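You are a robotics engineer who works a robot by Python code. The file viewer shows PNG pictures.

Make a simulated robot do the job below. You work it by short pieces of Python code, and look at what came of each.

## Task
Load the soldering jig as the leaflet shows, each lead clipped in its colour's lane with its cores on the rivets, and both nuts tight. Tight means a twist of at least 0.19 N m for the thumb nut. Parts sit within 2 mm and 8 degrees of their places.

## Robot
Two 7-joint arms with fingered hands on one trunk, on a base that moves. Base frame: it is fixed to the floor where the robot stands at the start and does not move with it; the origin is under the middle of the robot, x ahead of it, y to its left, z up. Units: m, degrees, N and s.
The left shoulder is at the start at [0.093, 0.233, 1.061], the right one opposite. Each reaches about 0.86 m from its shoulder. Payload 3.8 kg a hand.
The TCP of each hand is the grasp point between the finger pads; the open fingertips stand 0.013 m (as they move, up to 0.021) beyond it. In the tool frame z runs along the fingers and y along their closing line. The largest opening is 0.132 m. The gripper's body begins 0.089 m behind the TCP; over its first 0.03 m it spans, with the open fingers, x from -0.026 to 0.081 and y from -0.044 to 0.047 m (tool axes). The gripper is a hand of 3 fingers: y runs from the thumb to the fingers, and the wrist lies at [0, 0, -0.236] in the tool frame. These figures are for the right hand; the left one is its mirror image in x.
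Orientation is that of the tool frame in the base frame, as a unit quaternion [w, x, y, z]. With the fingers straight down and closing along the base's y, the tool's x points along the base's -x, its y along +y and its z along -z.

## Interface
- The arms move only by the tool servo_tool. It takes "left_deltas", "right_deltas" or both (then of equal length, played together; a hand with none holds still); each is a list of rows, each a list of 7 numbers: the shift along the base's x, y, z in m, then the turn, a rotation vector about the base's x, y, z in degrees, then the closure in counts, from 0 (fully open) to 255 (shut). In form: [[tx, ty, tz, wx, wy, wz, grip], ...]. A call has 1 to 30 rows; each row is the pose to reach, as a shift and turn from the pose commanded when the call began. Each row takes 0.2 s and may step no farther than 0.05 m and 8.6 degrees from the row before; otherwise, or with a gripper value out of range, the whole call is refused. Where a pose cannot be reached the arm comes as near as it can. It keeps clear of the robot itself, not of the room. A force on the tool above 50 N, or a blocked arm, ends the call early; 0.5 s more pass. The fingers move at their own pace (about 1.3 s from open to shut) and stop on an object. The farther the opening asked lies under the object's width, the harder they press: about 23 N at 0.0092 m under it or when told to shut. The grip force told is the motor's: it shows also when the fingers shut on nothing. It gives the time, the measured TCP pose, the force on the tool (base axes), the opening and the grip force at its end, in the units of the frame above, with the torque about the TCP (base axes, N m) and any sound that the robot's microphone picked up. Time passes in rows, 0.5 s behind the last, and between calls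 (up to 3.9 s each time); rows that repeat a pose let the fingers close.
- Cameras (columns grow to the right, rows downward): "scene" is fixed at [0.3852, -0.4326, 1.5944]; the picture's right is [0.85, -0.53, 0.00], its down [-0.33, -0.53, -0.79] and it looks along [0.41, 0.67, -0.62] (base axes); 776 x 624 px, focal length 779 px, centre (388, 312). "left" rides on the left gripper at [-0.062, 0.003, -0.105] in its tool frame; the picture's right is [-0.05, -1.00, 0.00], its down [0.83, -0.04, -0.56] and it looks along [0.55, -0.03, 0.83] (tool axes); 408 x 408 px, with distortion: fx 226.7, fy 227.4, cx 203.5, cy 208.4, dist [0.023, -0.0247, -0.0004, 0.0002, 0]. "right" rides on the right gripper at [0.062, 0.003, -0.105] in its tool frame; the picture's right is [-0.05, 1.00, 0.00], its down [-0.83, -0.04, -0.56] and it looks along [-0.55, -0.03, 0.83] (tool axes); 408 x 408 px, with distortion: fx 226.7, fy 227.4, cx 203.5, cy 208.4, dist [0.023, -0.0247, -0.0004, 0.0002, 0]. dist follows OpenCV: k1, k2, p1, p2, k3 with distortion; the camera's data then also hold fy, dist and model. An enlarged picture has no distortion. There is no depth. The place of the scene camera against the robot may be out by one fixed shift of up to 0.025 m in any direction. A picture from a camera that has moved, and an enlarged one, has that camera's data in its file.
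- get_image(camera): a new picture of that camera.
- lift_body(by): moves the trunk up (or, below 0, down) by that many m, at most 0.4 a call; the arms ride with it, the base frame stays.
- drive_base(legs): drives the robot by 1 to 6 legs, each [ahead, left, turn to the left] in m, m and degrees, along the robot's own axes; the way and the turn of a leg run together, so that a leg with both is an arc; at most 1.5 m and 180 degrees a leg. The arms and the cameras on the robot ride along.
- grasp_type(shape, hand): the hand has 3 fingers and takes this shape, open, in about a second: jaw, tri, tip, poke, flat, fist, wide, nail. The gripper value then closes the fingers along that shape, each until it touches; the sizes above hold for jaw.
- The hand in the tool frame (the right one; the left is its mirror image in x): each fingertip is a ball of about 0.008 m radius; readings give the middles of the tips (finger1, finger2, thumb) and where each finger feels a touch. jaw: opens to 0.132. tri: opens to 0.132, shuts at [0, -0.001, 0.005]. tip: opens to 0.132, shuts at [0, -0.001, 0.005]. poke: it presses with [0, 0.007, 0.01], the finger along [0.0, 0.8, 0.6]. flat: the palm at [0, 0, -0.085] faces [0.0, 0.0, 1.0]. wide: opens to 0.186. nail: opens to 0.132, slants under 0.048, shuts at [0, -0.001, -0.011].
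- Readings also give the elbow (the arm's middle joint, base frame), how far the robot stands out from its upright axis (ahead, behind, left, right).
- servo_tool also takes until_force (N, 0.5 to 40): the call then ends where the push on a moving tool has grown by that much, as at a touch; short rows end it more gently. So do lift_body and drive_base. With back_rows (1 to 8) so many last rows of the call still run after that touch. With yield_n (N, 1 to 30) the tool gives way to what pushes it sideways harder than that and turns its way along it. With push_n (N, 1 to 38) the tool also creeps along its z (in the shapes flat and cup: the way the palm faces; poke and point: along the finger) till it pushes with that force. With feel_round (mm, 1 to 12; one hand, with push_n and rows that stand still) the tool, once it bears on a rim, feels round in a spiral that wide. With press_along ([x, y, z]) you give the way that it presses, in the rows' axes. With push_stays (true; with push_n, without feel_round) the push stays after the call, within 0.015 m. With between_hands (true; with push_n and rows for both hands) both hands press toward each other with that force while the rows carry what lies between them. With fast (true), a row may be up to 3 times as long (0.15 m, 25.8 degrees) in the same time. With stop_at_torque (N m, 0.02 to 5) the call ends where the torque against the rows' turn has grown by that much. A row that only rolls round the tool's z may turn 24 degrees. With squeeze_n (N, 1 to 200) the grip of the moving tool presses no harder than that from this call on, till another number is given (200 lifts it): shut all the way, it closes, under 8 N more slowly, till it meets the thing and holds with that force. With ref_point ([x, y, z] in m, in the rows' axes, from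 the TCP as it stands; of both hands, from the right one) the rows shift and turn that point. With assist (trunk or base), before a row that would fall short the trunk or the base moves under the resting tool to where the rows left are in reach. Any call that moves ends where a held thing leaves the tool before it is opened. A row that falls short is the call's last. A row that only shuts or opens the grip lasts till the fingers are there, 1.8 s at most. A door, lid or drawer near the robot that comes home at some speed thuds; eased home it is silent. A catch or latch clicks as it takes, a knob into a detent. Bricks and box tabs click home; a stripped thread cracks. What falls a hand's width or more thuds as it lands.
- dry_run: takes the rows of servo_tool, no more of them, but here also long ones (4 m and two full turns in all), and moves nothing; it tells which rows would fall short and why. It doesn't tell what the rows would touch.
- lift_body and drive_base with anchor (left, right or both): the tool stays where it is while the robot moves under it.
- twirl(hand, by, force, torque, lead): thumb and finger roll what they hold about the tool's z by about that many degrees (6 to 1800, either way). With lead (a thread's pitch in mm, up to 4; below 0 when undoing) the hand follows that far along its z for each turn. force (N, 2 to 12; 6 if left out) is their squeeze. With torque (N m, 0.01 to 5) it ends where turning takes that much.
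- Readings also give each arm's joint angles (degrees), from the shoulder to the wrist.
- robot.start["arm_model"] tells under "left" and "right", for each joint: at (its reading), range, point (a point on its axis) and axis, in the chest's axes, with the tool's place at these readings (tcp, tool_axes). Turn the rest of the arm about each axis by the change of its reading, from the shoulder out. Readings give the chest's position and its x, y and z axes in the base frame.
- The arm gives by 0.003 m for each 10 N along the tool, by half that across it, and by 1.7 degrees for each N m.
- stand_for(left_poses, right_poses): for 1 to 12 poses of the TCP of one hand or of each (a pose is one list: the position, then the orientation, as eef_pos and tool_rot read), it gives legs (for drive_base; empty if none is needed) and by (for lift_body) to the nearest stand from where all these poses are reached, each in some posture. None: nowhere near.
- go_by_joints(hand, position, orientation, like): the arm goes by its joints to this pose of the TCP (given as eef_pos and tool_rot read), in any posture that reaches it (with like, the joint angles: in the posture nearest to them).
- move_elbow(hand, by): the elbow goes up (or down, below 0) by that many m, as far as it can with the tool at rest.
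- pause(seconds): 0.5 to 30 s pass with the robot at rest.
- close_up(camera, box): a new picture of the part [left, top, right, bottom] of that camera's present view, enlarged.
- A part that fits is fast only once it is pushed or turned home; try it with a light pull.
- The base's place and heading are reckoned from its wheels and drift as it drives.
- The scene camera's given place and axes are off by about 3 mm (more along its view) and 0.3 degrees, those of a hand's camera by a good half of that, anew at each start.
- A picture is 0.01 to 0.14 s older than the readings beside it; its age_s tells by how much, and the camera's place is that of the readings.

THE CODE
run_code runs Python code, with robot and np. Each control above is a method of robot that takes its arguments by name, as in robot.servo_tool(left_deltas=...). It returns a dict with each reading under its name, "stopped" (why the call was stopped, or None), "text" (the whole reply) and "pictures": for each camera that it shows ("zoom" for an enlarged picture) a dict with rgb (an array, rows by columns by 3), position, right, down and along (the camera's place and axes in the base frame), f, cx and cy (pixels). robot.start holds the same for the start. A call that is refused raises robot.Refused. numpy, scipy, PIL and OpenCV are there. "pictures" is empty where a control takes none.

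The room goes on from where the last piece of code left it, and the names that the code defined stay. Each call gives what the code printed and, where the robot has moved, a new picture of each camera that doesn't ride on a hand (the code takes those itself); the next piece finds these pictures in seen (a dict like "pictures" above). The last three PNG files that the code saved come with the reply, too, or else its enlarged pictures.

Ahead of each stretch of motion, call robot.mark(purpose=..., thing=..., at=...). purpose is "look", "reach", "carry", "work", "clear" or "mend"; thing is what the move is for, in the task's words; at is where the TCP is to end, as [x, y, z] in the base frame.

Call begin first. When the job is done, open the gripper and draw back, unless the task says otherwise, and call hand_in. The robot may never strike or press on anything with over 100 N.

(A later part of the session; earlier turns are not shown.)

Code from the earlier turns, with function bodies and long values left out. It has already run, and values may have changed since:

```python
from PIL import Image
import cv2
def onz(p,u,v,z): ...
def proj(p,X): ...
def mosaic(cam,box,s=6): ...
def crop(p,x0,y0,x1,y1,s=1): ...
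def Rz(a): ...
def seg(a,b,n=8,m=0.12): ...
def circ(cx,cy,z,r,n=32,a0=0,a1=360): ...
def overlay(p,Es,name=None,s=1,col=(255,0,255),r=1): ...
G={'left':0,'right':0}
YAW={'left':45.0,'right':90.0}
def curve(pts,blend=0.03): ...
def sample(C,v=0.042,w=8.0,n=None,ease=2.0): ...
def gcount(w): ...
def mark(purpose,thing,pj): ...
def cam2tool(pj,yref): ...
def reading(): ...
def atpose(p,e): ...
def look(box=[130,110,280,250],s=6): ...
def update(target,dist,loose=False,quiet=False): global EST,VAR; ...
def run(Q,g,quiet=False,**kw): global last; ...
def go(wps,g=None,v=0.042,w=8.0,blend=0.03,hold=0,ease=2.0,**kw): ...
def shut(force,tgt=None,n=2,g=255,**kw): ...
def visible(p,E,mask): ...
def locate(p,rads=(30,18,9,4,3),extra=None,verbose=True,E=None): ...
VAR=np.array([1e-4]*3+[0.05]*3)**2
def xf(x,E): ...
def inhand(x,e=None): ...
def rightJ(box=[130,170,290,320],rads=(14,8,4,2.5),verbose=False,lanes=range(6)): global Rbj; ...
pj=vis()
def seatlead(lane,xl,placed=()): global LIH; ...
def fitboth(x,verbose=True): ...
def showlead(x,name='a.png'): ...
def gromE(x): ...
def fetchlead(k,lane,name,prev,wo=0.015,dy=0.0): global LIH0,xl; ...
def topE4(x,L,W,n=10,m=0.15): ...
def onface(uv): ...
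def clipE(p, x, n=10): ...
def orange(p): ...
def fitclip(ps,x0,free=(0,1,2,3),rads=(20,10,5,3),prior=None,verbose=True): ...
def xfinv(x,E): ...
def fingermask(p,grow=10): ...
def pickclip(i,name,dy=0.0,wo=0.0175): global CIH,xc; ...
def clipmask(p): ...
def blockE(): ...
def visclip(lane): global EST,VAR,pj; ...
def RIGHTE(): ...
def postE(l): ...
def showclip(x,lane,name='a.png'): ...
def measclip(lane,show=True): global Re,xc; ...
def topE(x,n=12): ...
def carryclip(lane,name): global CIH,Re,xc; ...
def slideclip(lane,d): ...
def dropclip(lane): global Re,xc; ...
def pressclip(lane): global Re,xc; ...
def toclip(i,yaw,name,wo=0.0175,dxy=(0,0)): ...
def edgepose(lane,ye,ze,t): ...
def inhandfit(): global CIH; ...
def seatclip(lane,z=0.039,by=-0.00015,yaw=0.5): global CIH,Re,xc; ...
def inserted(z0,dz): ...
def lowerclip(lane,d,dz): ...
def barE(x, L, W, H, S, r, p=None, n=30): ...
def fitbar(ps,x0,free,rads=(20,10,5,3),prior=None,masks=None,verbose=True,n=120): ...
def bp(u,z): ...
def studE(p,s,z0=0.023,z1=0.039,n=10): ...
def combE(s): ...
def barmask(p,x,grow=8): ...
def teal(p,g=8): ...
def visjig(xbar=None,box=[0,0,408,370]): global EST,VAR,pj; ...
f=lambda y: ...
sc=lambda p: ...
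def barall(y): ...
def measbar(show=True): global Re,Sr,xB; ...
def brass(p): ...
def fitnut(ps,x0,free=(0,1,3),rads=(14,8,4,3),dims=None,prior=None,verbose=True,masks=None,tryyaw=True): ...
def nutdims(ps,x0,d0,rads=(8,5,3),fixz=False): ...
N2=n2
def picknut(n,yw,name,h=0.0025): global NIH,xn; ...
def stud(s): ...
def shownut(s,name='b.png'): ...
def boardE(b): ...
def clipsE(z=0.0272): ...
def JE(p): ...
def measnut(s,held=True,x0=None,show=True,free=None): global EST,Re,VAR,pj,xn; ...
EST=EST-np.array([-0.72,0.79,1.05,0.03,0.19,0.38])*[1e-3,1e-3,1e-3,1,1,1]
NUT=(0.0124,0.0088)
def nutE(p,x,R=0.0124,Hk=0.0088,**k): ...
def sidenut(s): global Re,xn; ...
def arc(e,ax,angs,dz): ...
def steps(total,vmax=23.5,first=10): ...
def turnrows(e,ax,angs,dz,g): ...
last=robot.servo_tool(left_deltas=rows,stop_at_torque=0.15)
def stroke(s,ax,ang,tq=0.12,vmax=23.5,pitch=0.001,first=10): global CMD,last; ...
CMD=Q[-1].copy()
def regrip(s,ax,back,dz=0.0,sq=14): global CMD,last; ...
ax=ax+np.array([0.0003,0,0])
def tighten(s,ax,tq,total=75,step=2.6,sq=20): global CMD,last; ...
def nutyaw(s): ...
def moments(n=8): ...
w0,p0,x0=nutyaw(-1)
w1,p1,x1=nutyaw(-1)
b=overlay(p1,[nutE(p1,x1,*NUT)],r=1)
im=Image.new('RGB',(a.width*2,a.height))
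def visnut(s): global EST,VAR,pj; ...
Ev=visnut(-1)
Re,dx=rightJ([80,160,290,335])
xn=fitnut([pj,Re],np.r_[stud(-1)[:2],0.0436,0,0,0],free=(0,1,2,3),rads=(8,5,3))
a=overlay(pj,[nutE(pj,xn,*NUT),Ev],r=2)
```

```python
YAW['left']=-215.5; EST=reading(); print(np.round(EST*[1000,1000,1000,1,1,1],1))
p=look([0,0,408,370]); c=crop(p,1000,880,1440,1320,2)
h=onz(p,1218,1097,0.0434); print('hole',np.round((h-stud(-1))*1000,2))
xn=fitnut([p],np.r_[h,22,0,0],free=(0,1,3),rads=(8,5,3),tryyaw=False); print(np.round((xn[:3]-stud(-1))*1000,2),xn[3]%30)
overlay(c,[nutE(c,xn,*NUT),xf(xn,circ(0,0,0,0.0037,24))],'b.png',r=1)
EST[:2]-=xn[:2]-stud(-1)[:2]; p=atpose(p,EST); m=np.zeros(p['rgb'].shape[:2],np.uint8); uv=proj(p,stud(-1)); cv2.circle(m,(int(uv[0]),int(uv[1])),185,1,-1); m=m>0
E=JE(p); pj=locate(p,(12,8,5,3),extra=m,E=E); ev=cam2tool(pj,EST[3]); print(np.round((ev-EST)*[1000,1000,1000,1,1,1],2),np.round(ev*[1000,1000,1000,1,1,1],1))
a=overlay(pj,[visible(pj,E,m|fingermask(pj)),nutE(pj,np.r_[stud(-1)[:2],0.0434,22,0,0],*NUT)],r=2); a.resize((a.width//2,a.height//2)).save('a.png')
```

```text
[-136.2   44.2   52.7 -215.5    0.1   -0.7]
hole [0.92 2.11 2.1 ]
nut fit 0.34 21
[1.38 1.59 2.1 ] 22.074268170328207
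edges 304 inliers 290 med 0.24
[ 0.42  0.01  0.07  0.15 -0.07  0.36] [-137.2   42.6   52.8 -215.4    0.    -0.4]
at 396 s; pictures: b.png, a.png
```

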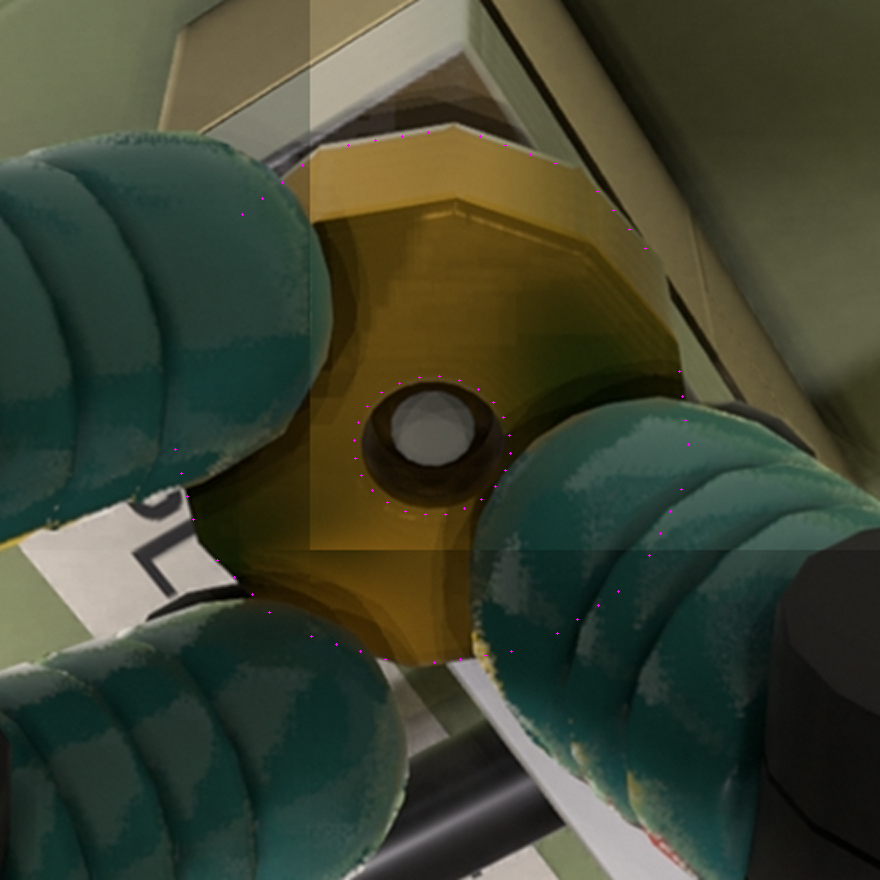

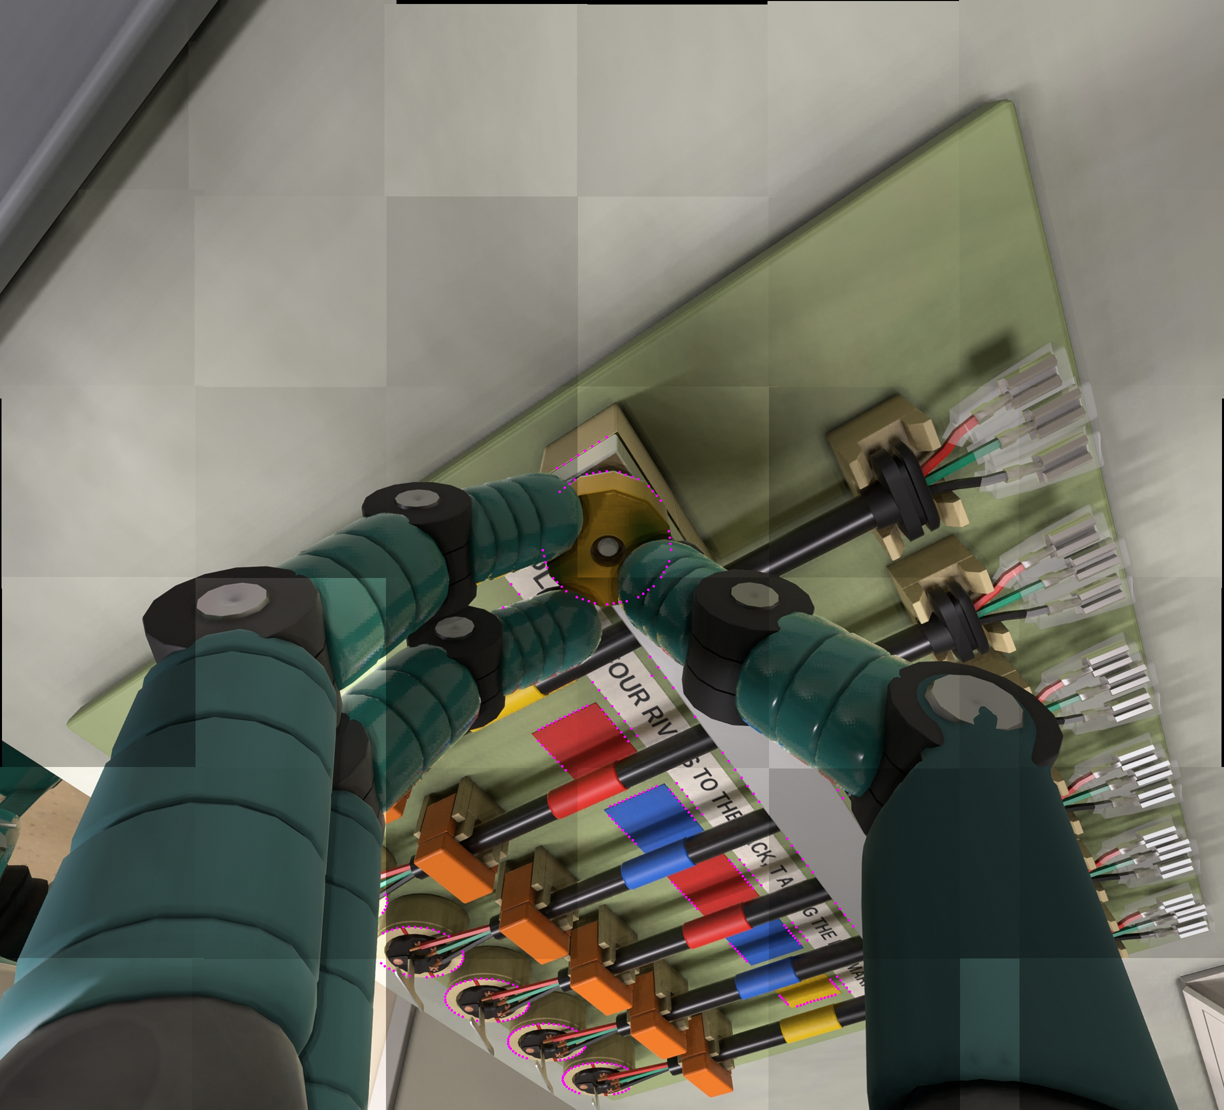

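```python
EST=ev.copy(); VAR=np.array([1e-4]*3+[0.05]*3)**2
def nutpose(s,yw,z): return np.r_[np.r_[stud(s)[:2],z]+Rz(yw)@[-0.0005,-0.0018,0],yw,0,0]
e=EST.copy(); t=nutpose(-1,-176,0.0447); mark('mend','thumb nut',t)
Q=[e]+[np.r_[(e+(t-e)*u)[:2],e[2]+(t[2]-e[2])*v,(e+(t-e)*u)[3:]] for u,v in [(0.15,0),(0.35,0.1),(0.55,0.25),(0.75,0.5),(0.92,0.75),(1,0.93),(1,1)]]
run(Q,gcount(0.027)); 
if last['left_force'][2]<2: shut(20,n=3)
def relnut(s,w=0):
    p=look([150,130,260,240]); x=fitnut([p],np.r_[EST[:3]+Rz(EST[3])@[0.0005,0.0018,-0.0013],w,0,0],free=(0,1,3),verbose=False,tryyaw=False); return x[3],p,x
w0,p0,x0=relnut(-1,22); print('corner',w0,np.round(inhand(x0)[0]*1000,2)); overlay(p0,[nutE(p0,x0,*NUT)],'a.png',r=1); sidenut(-1)
```

```text
t=398 [-139.2   46.    44.5 -176.1    0.1   -0.1] err [ 1.7  2.7 -0.9 -0.2  0.2 -0.1] w=27.1 grip=0.1 F=[0.2, -0.8, 0.1] [ 105   52  -61  102   90  -99 -103] {}
t=400 [-139.    46.3   44.4 -176.2    0.1   -0.1] err [ 1.   1.3 -0.5 -0.3  0.1 -0. ] w=16.0 grip=17.9 F=[1.4, -1.1, -0.4] [ 105   52  -61  102   90  -99 -103] {'left_mean force': [0.56, -0.47, 0.17], 'left_touch': [[-0.0087, 0.0116, 0.0051], [0.0106, 0.0119, 0.0092], [-0.0009, -0.0092, 0.0043]]}
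corner 24.15671557070829 [-0.17  2.05  1.3 ]
nut top [ 0.   -0.02  2.1 ] TCP above 0.97
at 400 s; pictures: scene, a.png, b.png
```

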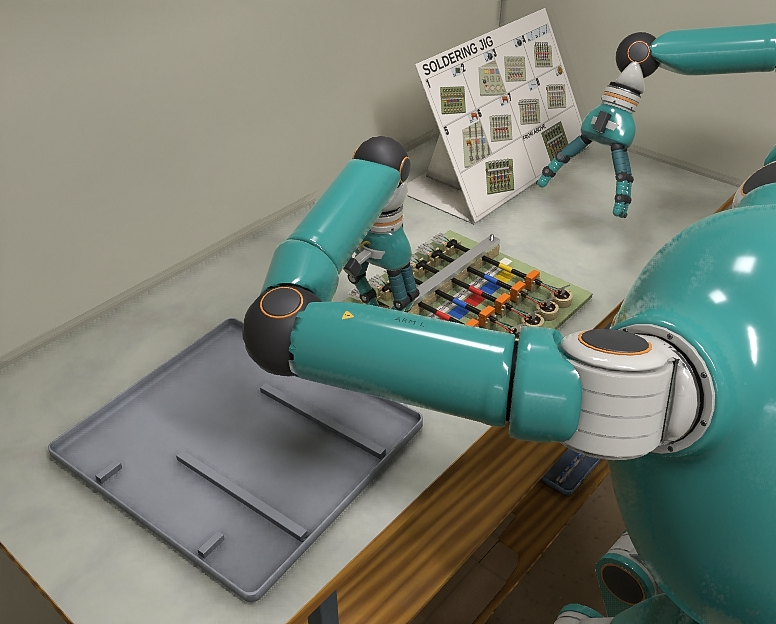

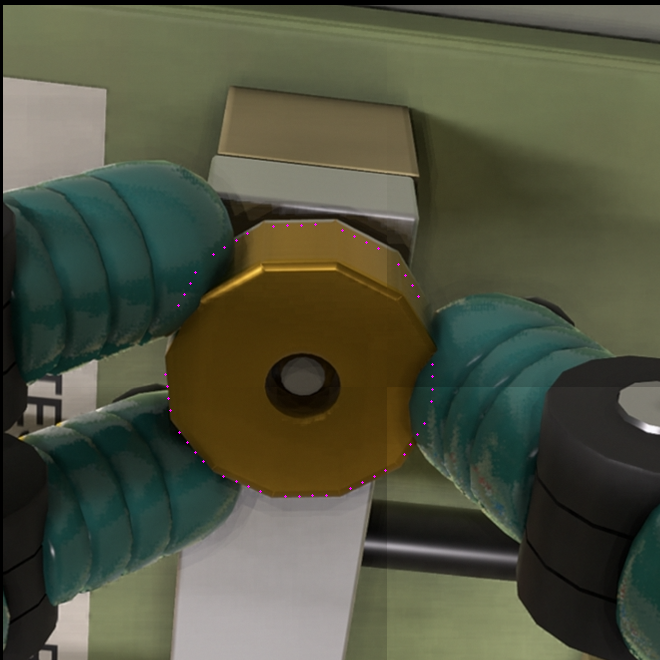

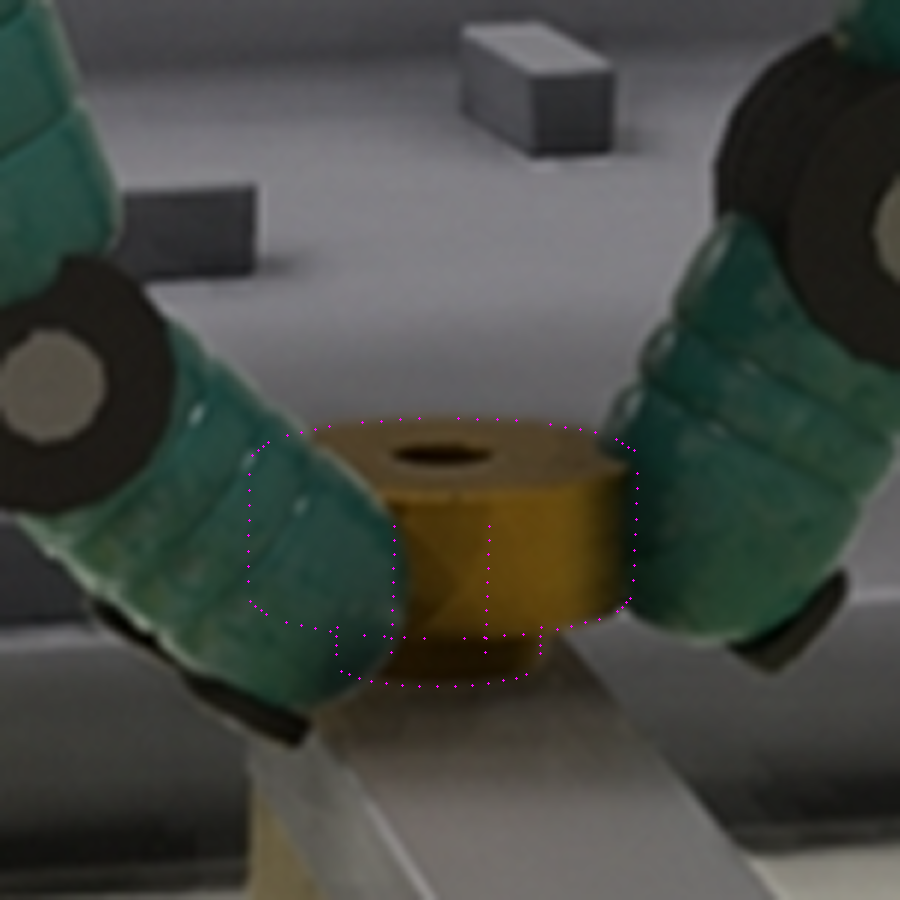

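```python
CMD=EST.copy(); ax=EST[:3]+Rz(EST[3])@[0.0003,0.0019,0]; print(last['left_moment'])
tighten(-1,ax,0.28,total=43.5,step=1.5)
w1,p1,x1=relnut(-1,w0); print('corner',w1,np.round(inhand(x1)[0]*1000,2),'hand',EST[3]); a=overlay(p0,[nutE(p0,x0,*NUT)],r=1); b=overlay(p1,[nutE(p1,x1,*NUT)],r=1); im=Image.new('RGB',(a.width*2,a.height)); im.paste(a,(0,0)); im.paste(b,(a.width,0)); im.save('a.png'); sidenut(-1)
```

```text
[-0.05, -0.04, 0.02]
t=410 [-135.1   45.5   43.1 -218.     0.1   -0.3] err [ 2.7 -0.3 -1.1 -0.6  0.  -0.2] w=15.5 grip=20.2 F=[1.6, 0.3, 0.2] [ 105   51  -61  102   90  -98 -144] {'stopped': 'stopped in row 30 (left hand): the torque grew by the amount asked; the commanded pose is now the measured one', 'left_touch': [[-0.0073, 0.017, 0.012], [0.0063, 0.0094, 0.0047], [0.0008, -0.0096, 0.0032]], 'stopped in row 30 (left hand)': 'the torque grew by the amount asked; the commanded pose is now the measured one'}
turned -41.3 moment [-0.02, 0.13, 0.03] heard None
corner 22.00746899571825 [-2.26  2.    1.28] hand -218.02267086071151
nut top [ 0.   -0.3  -0.66] TCP above 2.5
at 410 s; pictures: scene, a.png, b.png
```

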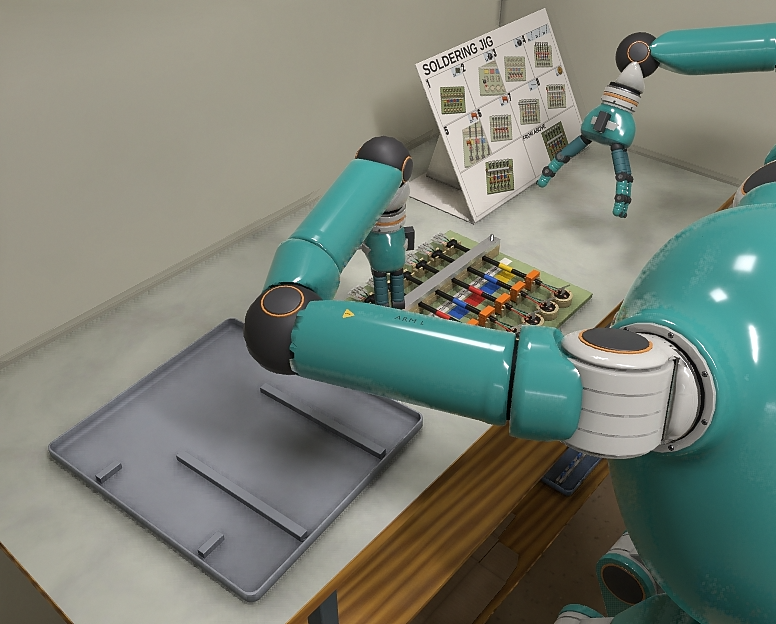

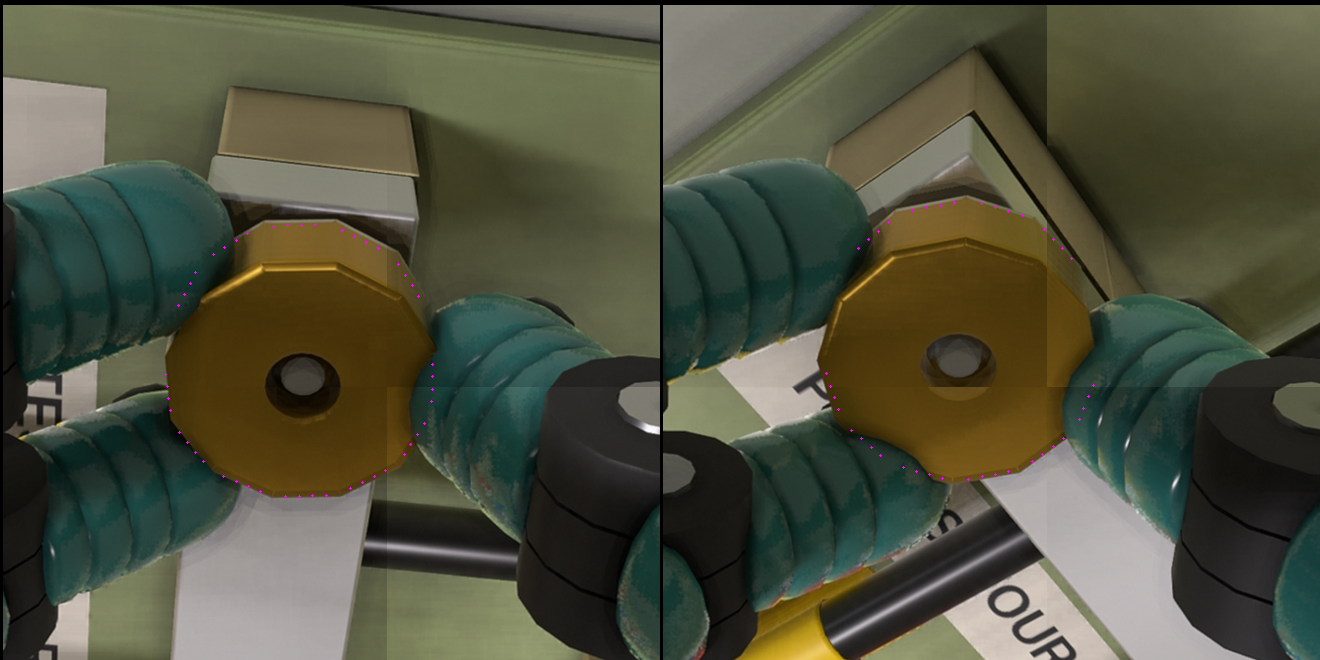

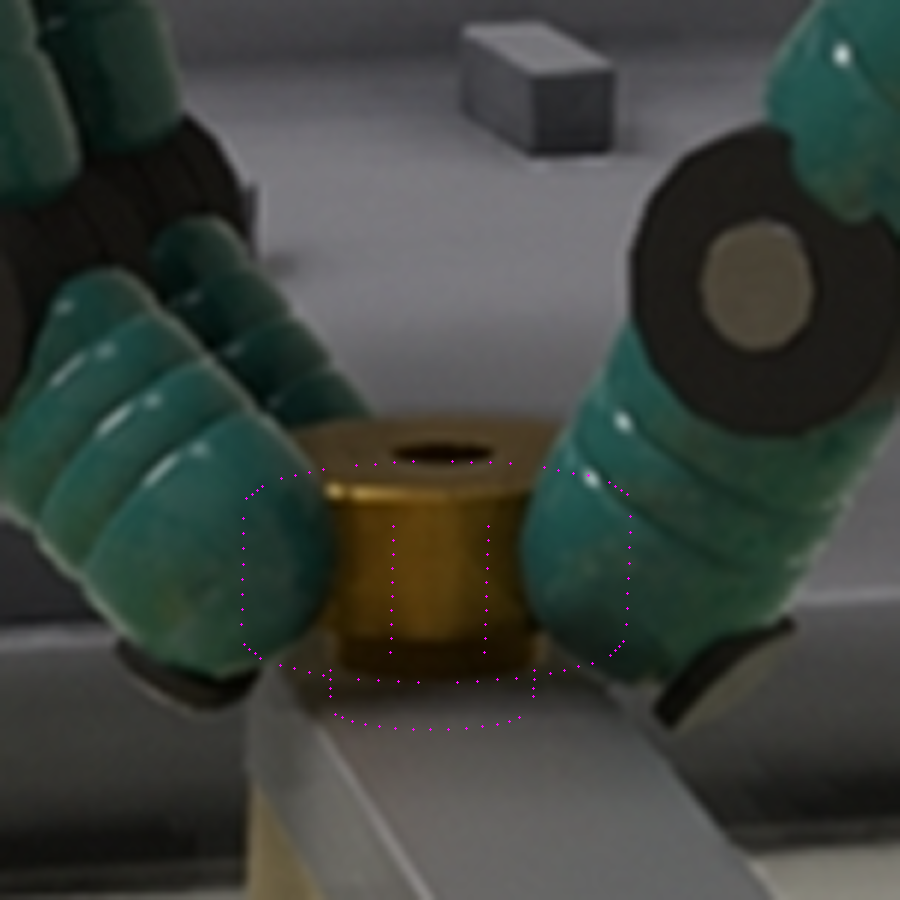

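```python
def selfloc(s,w=22):
    global EST,VAR,pj
    p=look([0,0,408,370]); x=fitnut([p],np.r_[EST[:3]+Rz(EST[3])@[0.0005,0.0018,0],w,0,0]*[1,1,0,1,1,1]+[0,0,0.0434,0,0,0],free=(0,1,3),rads=(30,16,8,4),verbose=False,tryyaw=False)
    EST[:2]-=x[:2]-stud(s)[:2]; p=atpose(p,EST); m=np.zeros(p['rgb'].shape[:2],np.uint8); uv=proj(p,stud(s)); cv2.circle(m,(int(uv[0]),int(uv[1])),185,1,-1)
    pj=locate(p,(12,8,5,3),extra=m>0,E=JE(p),verbose=False); ev=cam2tool(pj,EST[3]); d=ev-EST
    if np.abs(d[:3]).max()<0.002: EST=ev; VAR=np.array([1e-4]*3+[0.05]*3)**2
    else: print('bad fix',np.round(d*1000,1))
    x=fitnut([pj],np.r_[stud(s)[:2],0.0434,x[3],0,0],free=(0,1,3),rads=(8,5,3),verbose=False,tryyaw=False); return x
x=selfloc(-1); print(np.round(EST*[1000,1000,1000,1,1,1],1),np.round(x*[1000,1000,1000,1,1,1],1))
e=EST.copy(); t=nutpose(-1,-184,0.0451); mark('mend','thumb nut',t)
Q=[e+[0,0,0.0003,0,0,0]]+[np.r_[(e+(t-e)*u)[:2],e[2]+(t[2]-e[2])*v,(e+(t-e)*u)[3:]] for u,v in [(0.15,1),(0.38,1.3),(0.62,1.3),(0.85,1.1),(1,1)]]
run(Q,gcount(0.027),quiet=True); x=selfloc(-1); print(np.round((EST-t)*[1000,1000,1000,1,1,1],1),x[3])
shut(200,n=3); x=selfloc(-1); print(np.round((EST-t)*[1000,1000,1000,1,1,1],1),x[3],last['left_moment'])
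```

```text
[-135.9   43.6   43.2 -217.9   -0.1    0.1] [-139.8   43.5   43.4   21.7    0.     0. ]
[ 0.4 -0.3  0.1 -0.1  0.  -0.1] 21.759891315755343
t=413 [-138.9   45.2   45.1 -184.2    0.1   -0.1] err [ 1.1  1.1 -0.8 -0.3  0.2 -0.2] w=15.4 grip=16.2 F=[0.0, -0.9, -0.3] [ 104   52  -60  103   90  -99 -111] {'left_mean force': [-0.03, -0.6, 0.21], 'left_touch': [[-0.0077, 0.0122, 0.0052], [0.0083, 0.0104, 0.0055], [0.0013, -0.0093, 0.0042]]}
[ 0.4 -0.5 -0.4 -0.3 -0.  -0. ] 22.261046297550322 [-0.03, 0.01, 0.01]
at 413 s; pictures: scene, 4971_zoom.png, 4972_zoom.png, 4973_zoom.png
```

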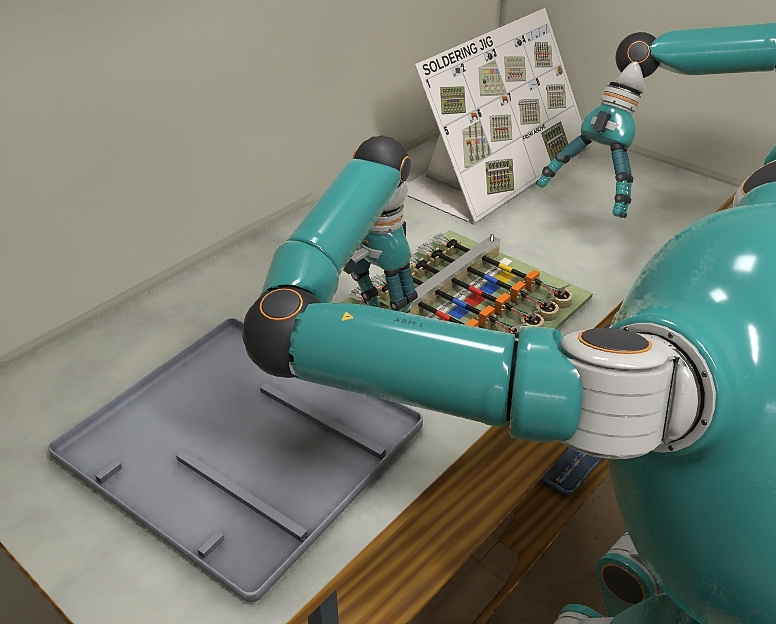

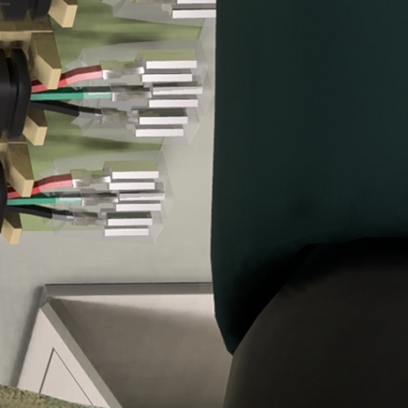

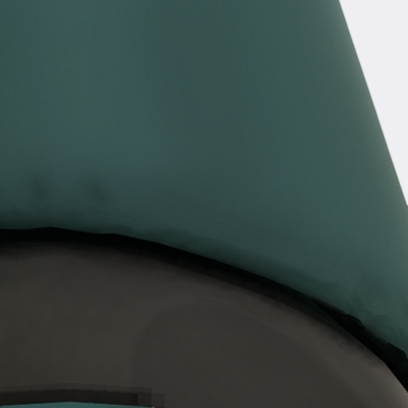

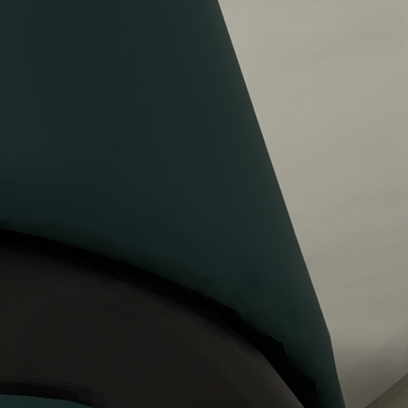

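```python
def quicknut(s,w):
    p=look([150,130,260,240]); x=fitnut([p],np.r_[EST[:3]+Rz(EST[3])@[0.0005,0.0018,0],w,0,0]*[1,1,0,1,1,1]+[0,0,0.0434,0,0,0],free=(0,1,3),rads=(20,10,5,3),verbose=False,tryyaw=False); return x,p
def steptight(s,ax,w,steps_,goal=0.25):
    global last,CMD,EST
    for d in steps_:
        A=-np.linspace(0,d,int(np.ceil(d/2.5))+1)[1:]; Q,rows=turnrows(CMD,ax,A,A/360*0.001,255); mark('work','thumb nut',Q[-1])
        last=robot.servo_tool(left_deltas=rows); CMD=Q[-1]; update(CMD,0.002,loose=True,quiet=True); x,p=quicknut(s,w); w=x[3]
        print('hand %.1f nut %.1f'%(EST[3],w),'M',last['left_moment'],'F',last['left_force'],'grip',last['left_grasp_force'],'z %.1f'%(EST[2]*1000),'touch z',[None if t is None else round(t[2]*1000,1) for t in last['left_touch']],last.get('heard'))
        if last['left_moment'][2]>=goal or last['stopped'] or max(t[2] for t in last['left_touch'] if t is not None)>0.0085: break
    overlay(p,[nutE(p,x,*NUT)],'a.png',r=1); return w
CMD=EST.copy(); ax=stud(-1); w=steptight(-1,ax,22.0,[5,4,4,4,4,4])
```

```text
hand -188.9 nut 21.5 M [-0.01, 0.03, 0.13] F [0.0, -0.6, -0.5] grip 23.3 z 44.9 touch z [5.6, 5.0, 4.1] None
hand -192.8 nut 21.4 M [-0.09, 0.01, 0.2] F [1.4, 1.4, 0.4] grip 23.2 z 44.6 touch z [8.7, 5.3, 3.0] None
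at 415 s; pictures: scene, a.png
```

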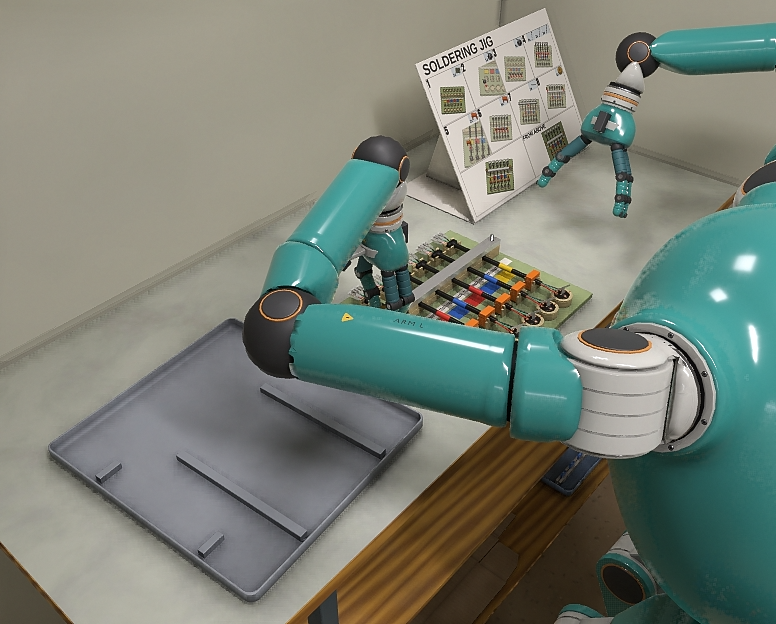

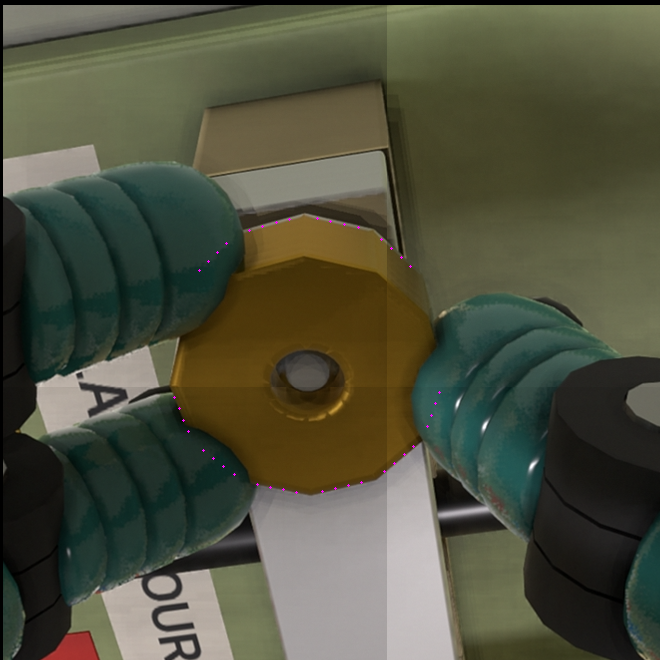

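```python
def steptight(s,ax,w,steps_,goal=0.28,zt=0.0085):
    global last,CMD,EST
    for d in steps_:
        A=-np.linspace(0,d,int(np.ceil(d/2.5))+1)[1:]; Q,rows=turnrows(CMD,ax,A,A/360*0.001,255); mark('work','thumb nut',Q[-1])
        last=robot.servo_tool(left_deltas=rows); CMD=Q[-1]; update(CMD,0.002,loose=True,quiet=True); x,p=quicknut(s,w); w=x[3]
        print('hand %.1f nut %.1f'%(EST[3],w),'M',last['left_moment'],'F',last['left_force'],'grip',last['left_grasp_force'],'z %.1f'%(EST[2]*1000),'touch z',[None if t is None else round(t[2]*1000,1) for t in last['left_touch']],last.get('heard'))
        if last['left_moment'][2]>=goal or last['stopped'] or last['left_touch'][2][2]>zt: break
    overlay(p,[nutE(p,x,*NUT)],'a.png',r=1); return w
w=steptight(-1,ax,w,[3,3,3,3],goal=0.3)
```

```text
hand -196.0 nut 21.2 M [-0.12, 0.01, 0.14] F [1.4, 0.7, -0.7] grip 23.1 z 44.9 touch z [6.1, 4.6, 2.9] None
hand -199.0 nut 21.5 M [-0.07, 0.01, 0.05] F [1.8, 0.5, 0.3] grip 23.3 z 45.1 touch z [6.2, 5.0, 2.2] None
hand -202.1 nut 21.3 M [-0.04, 0.06, 0.01] F [2.4, 0.2, 0.3] grip 23.1 z 45.3 touch z [6.7, 4.9, 2.2] None
hand -205.1 nut 21.3 M [-0.04, 0.05, 0.09] F [4.0, -1.0, 0.7] grip 23.3 z 45.0 touch z [6.6, 3.6, 3.6] None
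at 418 s; pictures: scene, a.png
```

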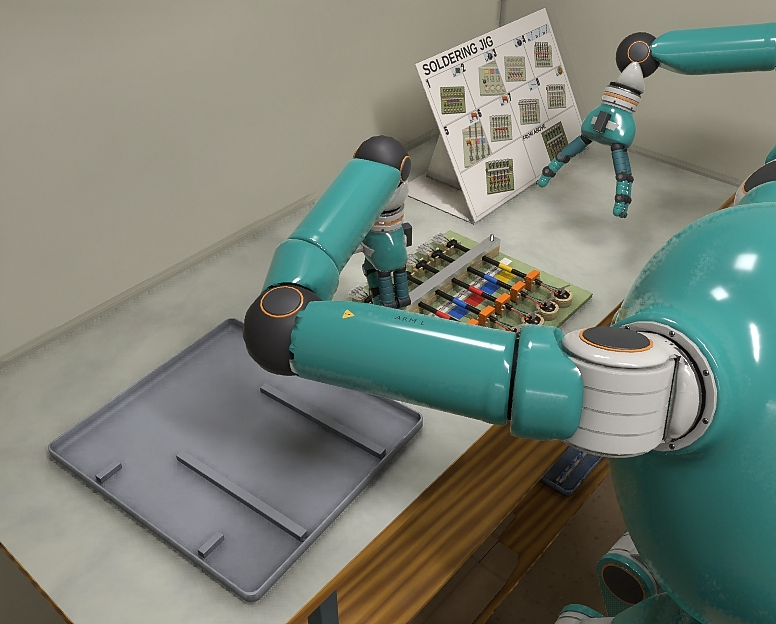

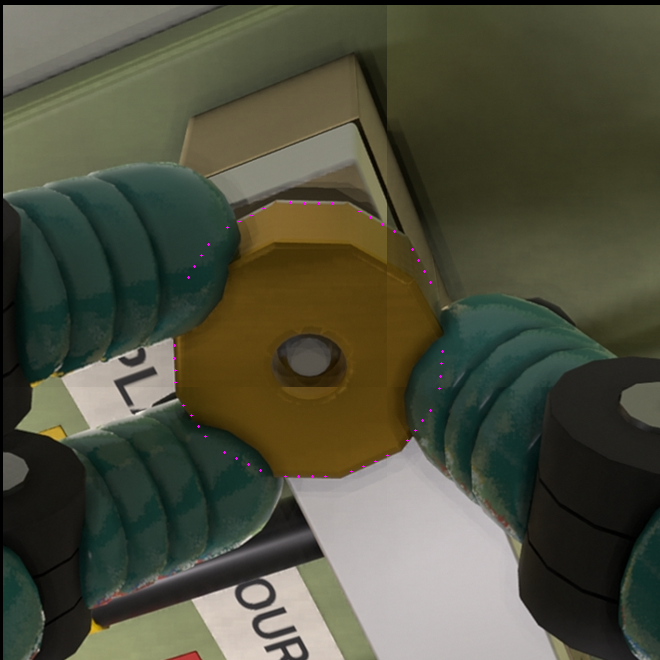

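```python
A=-np.array([3,8,13,17.]); Q,rows=turnrows(CMD,ax,A,np.full(4,0.0002),255); mark('work','thumb nut',Q[-1]); j0=last['left_joint angles'][6]
last=robot.servo_tool(left_deltas=rows,stop_at_torque=0.25); a=last['left_joint angles'][6]-j0; CMD=arc(CMD,ax,[a],[0.0002])[0]; update(CMD,0.002,loose=True)
x,p=quicknut(-1,w); print('turned',a,'hand %.1f nut %.1f'%(EST[3],x[3]),last['left_moment'],last.get('heard')); overlay(p,[nutE(p,x,*NUT)],'a.png',r=1)
```

```text
t=419 [-135.1   44.8   45.1 -222.    -0.2   -0.6] err [ 3.3  0.8  0.2 -0.1 -0.1 -0.6] w=14.7 grip=23.0 F=[7.4, -1.5, 0.3] [ 104   51  -61  102   90  -99 -148] {'left_touch': [[-0.0094, 0.0127, 0.0064], [0.0067, 0.007, 0.0042], [0.0, -0.0091, 0.003]]}
turned -16.599999999999994 hand -222.0 nut 19.6 [-0.07, 0.01, 0.31] None
at 419 s; pictures: scene, a.png
```

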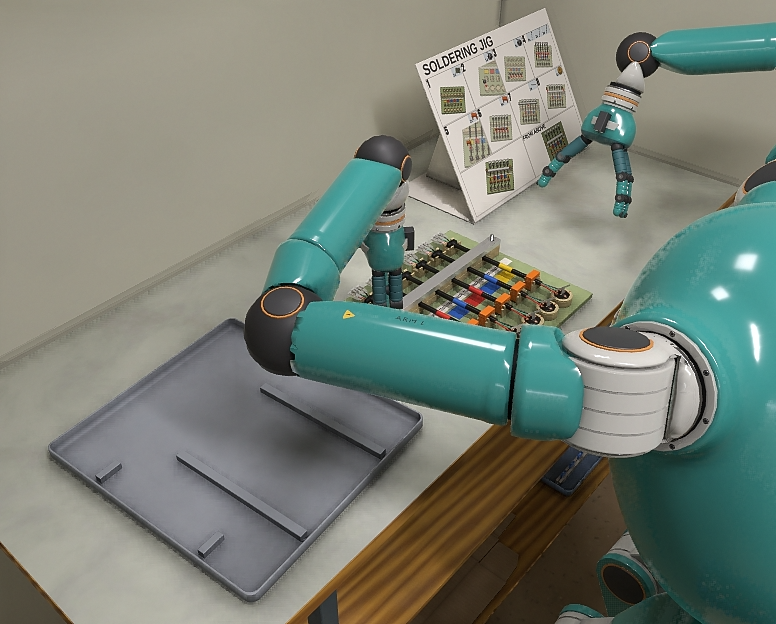

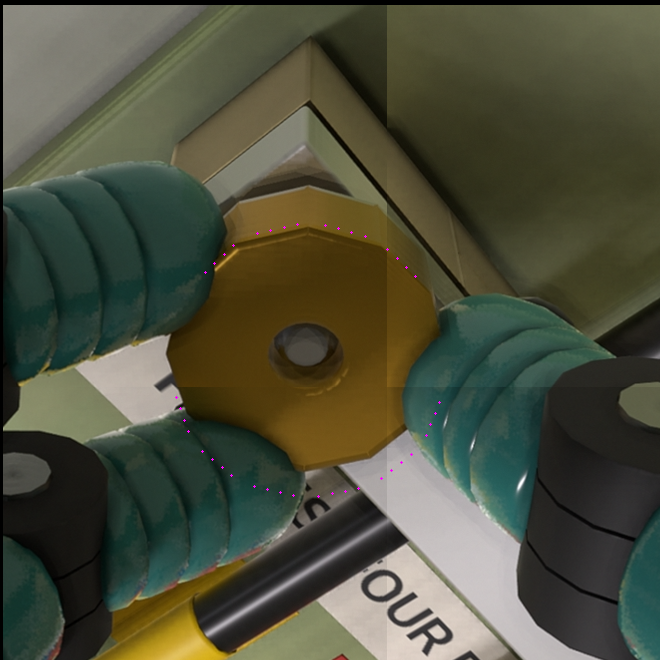

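```python
EST=CMD.copy(); EST[:2]+=[0.001,0.0012]; EST[4:]=0; e=EST.copy(); yw=4.6-103-90
hov=np.r_[N2[:2]+(Rz(yw)@[0,-0.002,0])[:2]+[-0.0007,0],0.034,yw,0,0]
Q=sample(curve([EST,e+[0,0,0.016,0,0,0],np.r_[e[:2],0.07,e[3],0,0],np.r_[hov[:2],0.07,hov[3:]],hov],0.02),0.035,8.0,ease=2.0)
Q=np.vstack([e,e,Q]); mark('reach','thumb nut',hov); run(Q,[gcount(0.030)]*5+[gcount(0.025)]*(len(Q)-5))
p=look([120,80,300,280]); n=fitnut([p],N2,free=(0,1,2,3)); print(np.round(n*[1000,1000,1000,1,1,1],1))
Rt=Rz(4.6); overlay(p,[nutE(p,n,*NUT)]+[seg(tuple(np.r_[n[:2],z]+Rt@[d,-0.04,0]),tuple(np.r_[n[:2],z]+Rt@[d,0.04,0]),40,0) for d,z in [(0.0178,n[2]+0.0024),(0.015,n[2]-0.013)]],'a.png',r=1)
Image.fromarray(mosaic('scene',[360,290,410,345],14)['rgb']).save('b.png')
```

```text
t=423 [-277.1  122.1   34.5 -188.7    0.3   -0.4] err [ 0.4 -0.2  0.7 -0.4  0.4 -0.5] w=24.5 grip=0.0 F=[-0.6, 1.7, 0.4] [  99   64  -59   89   88  -96 -142] {}
nut fit 0.29 44
[-276.8  120.9    5.9   34.9    0.     0. ]
at 423 s; pictures: scene, a.png, b.png
```

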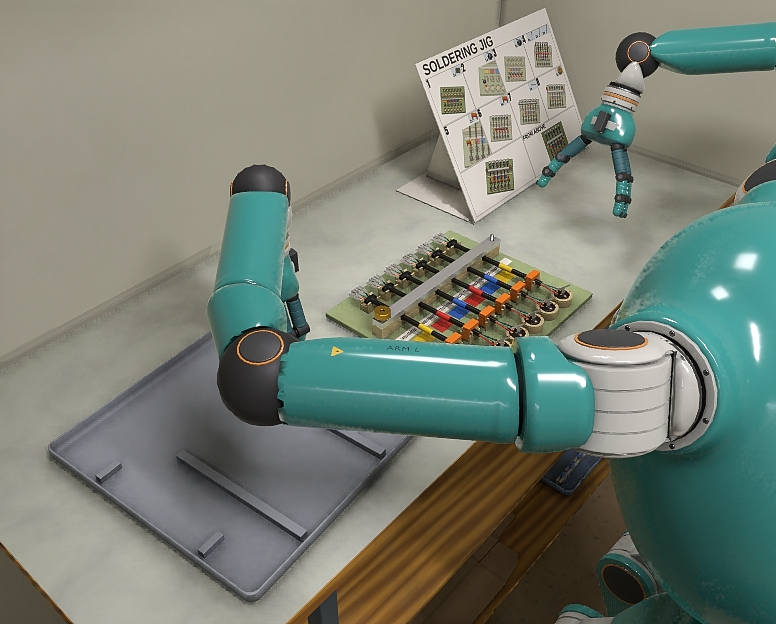

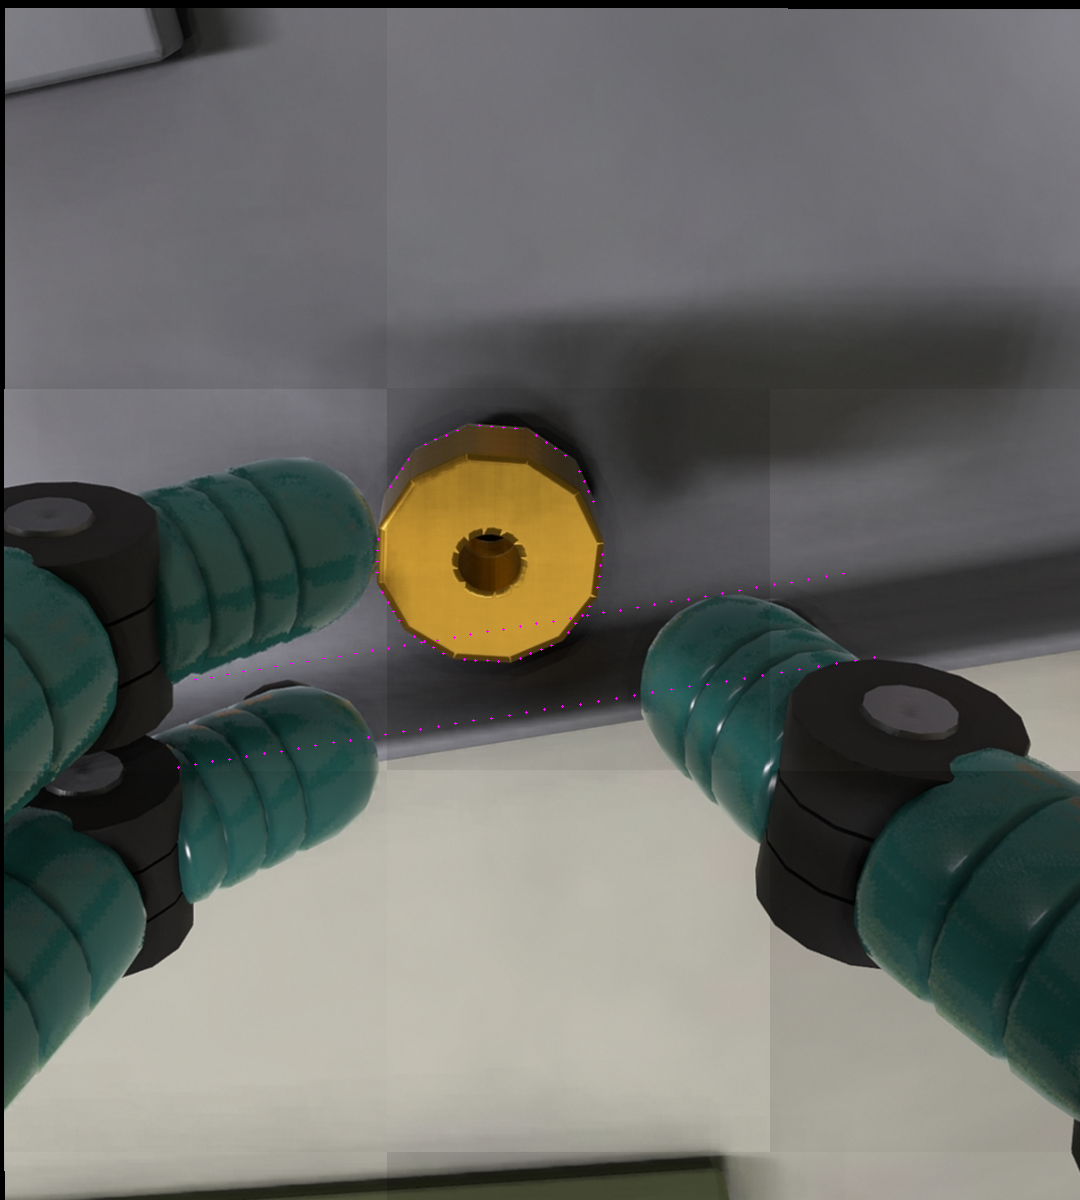

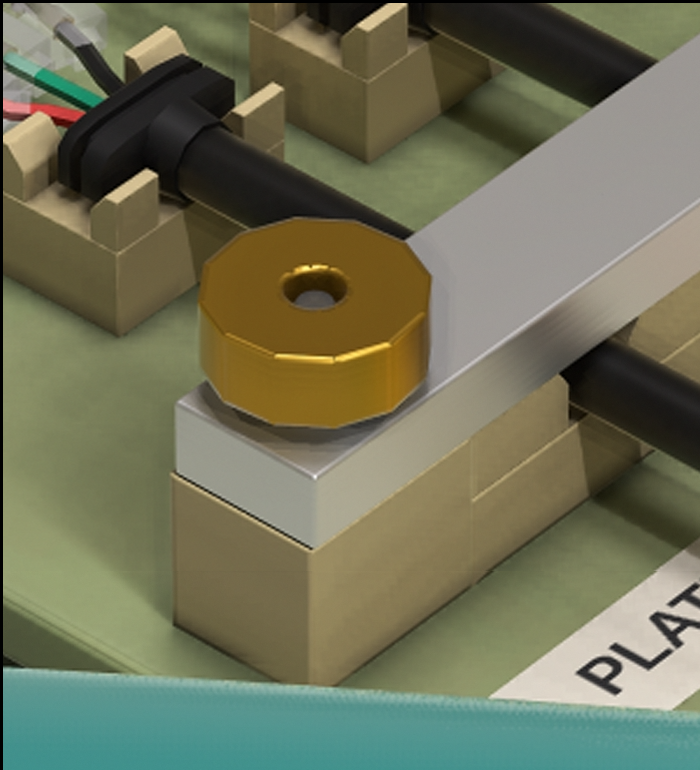

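```python
yw=EST[3]; tgt=np.r_[n[:3]+Rz(yw)@[0,-0.002,0.002]+[-0.0008,0,0],yw,0,0]; mark('reach','thumb nut',tgt)
go([tgt+[0,0,0.015,0,0,0],tgt],G['left'],v=0.007,until_force=4)
if not last['stopped'] and np.abs(last['left_force']).max()<2.5:
    shut(14)
    p=look([120,110,300,280]); xn=fitnut([p],np.r_[EST[:3]+Rz(yw)@[0,0.002,-0.002],n[3],0,0],free=(0,1,2,3),tryyaw=False); NIH=inhand(xn); print('in hand',np.round(NIH[0]*1000,2)); overlay(p,[nutE(p,xn,*NUT)],'a.png',r=1)
```

```text
t=425 [-277.3  124.4    7.6 -188.8    0.1   -0.2] err [ 0.   1.6 -0.3 -0.1  0.1 -0.2] w=24.4 grip=0.0 F=[-0.1, 0.3, -0.2] [  96   62  -60   88   86  -94 -142] {}
t=426 [-277.3  124.5    7.7 -188.8    0.1   -0.2] err [-0.1  0.1  0.1  0.   0.1 -0. ] w=17.3 grip=12.0 F=[0.2, 0.3, 0.6] [  96   63  -60   88   86  -94 -142] {'left_mean force': [0.34, -0.25, 0.2], 'left_touch': [[-0.0094, 0.0098, 0.0048], [0.0075, 0.0112, 0.005], [-0.0011, -0.0103, 0.0025]]}
nut fit 0.41 24
in hand [-0.61  0.59  1.37]
at 426 s; pictures: scene, a.png
```

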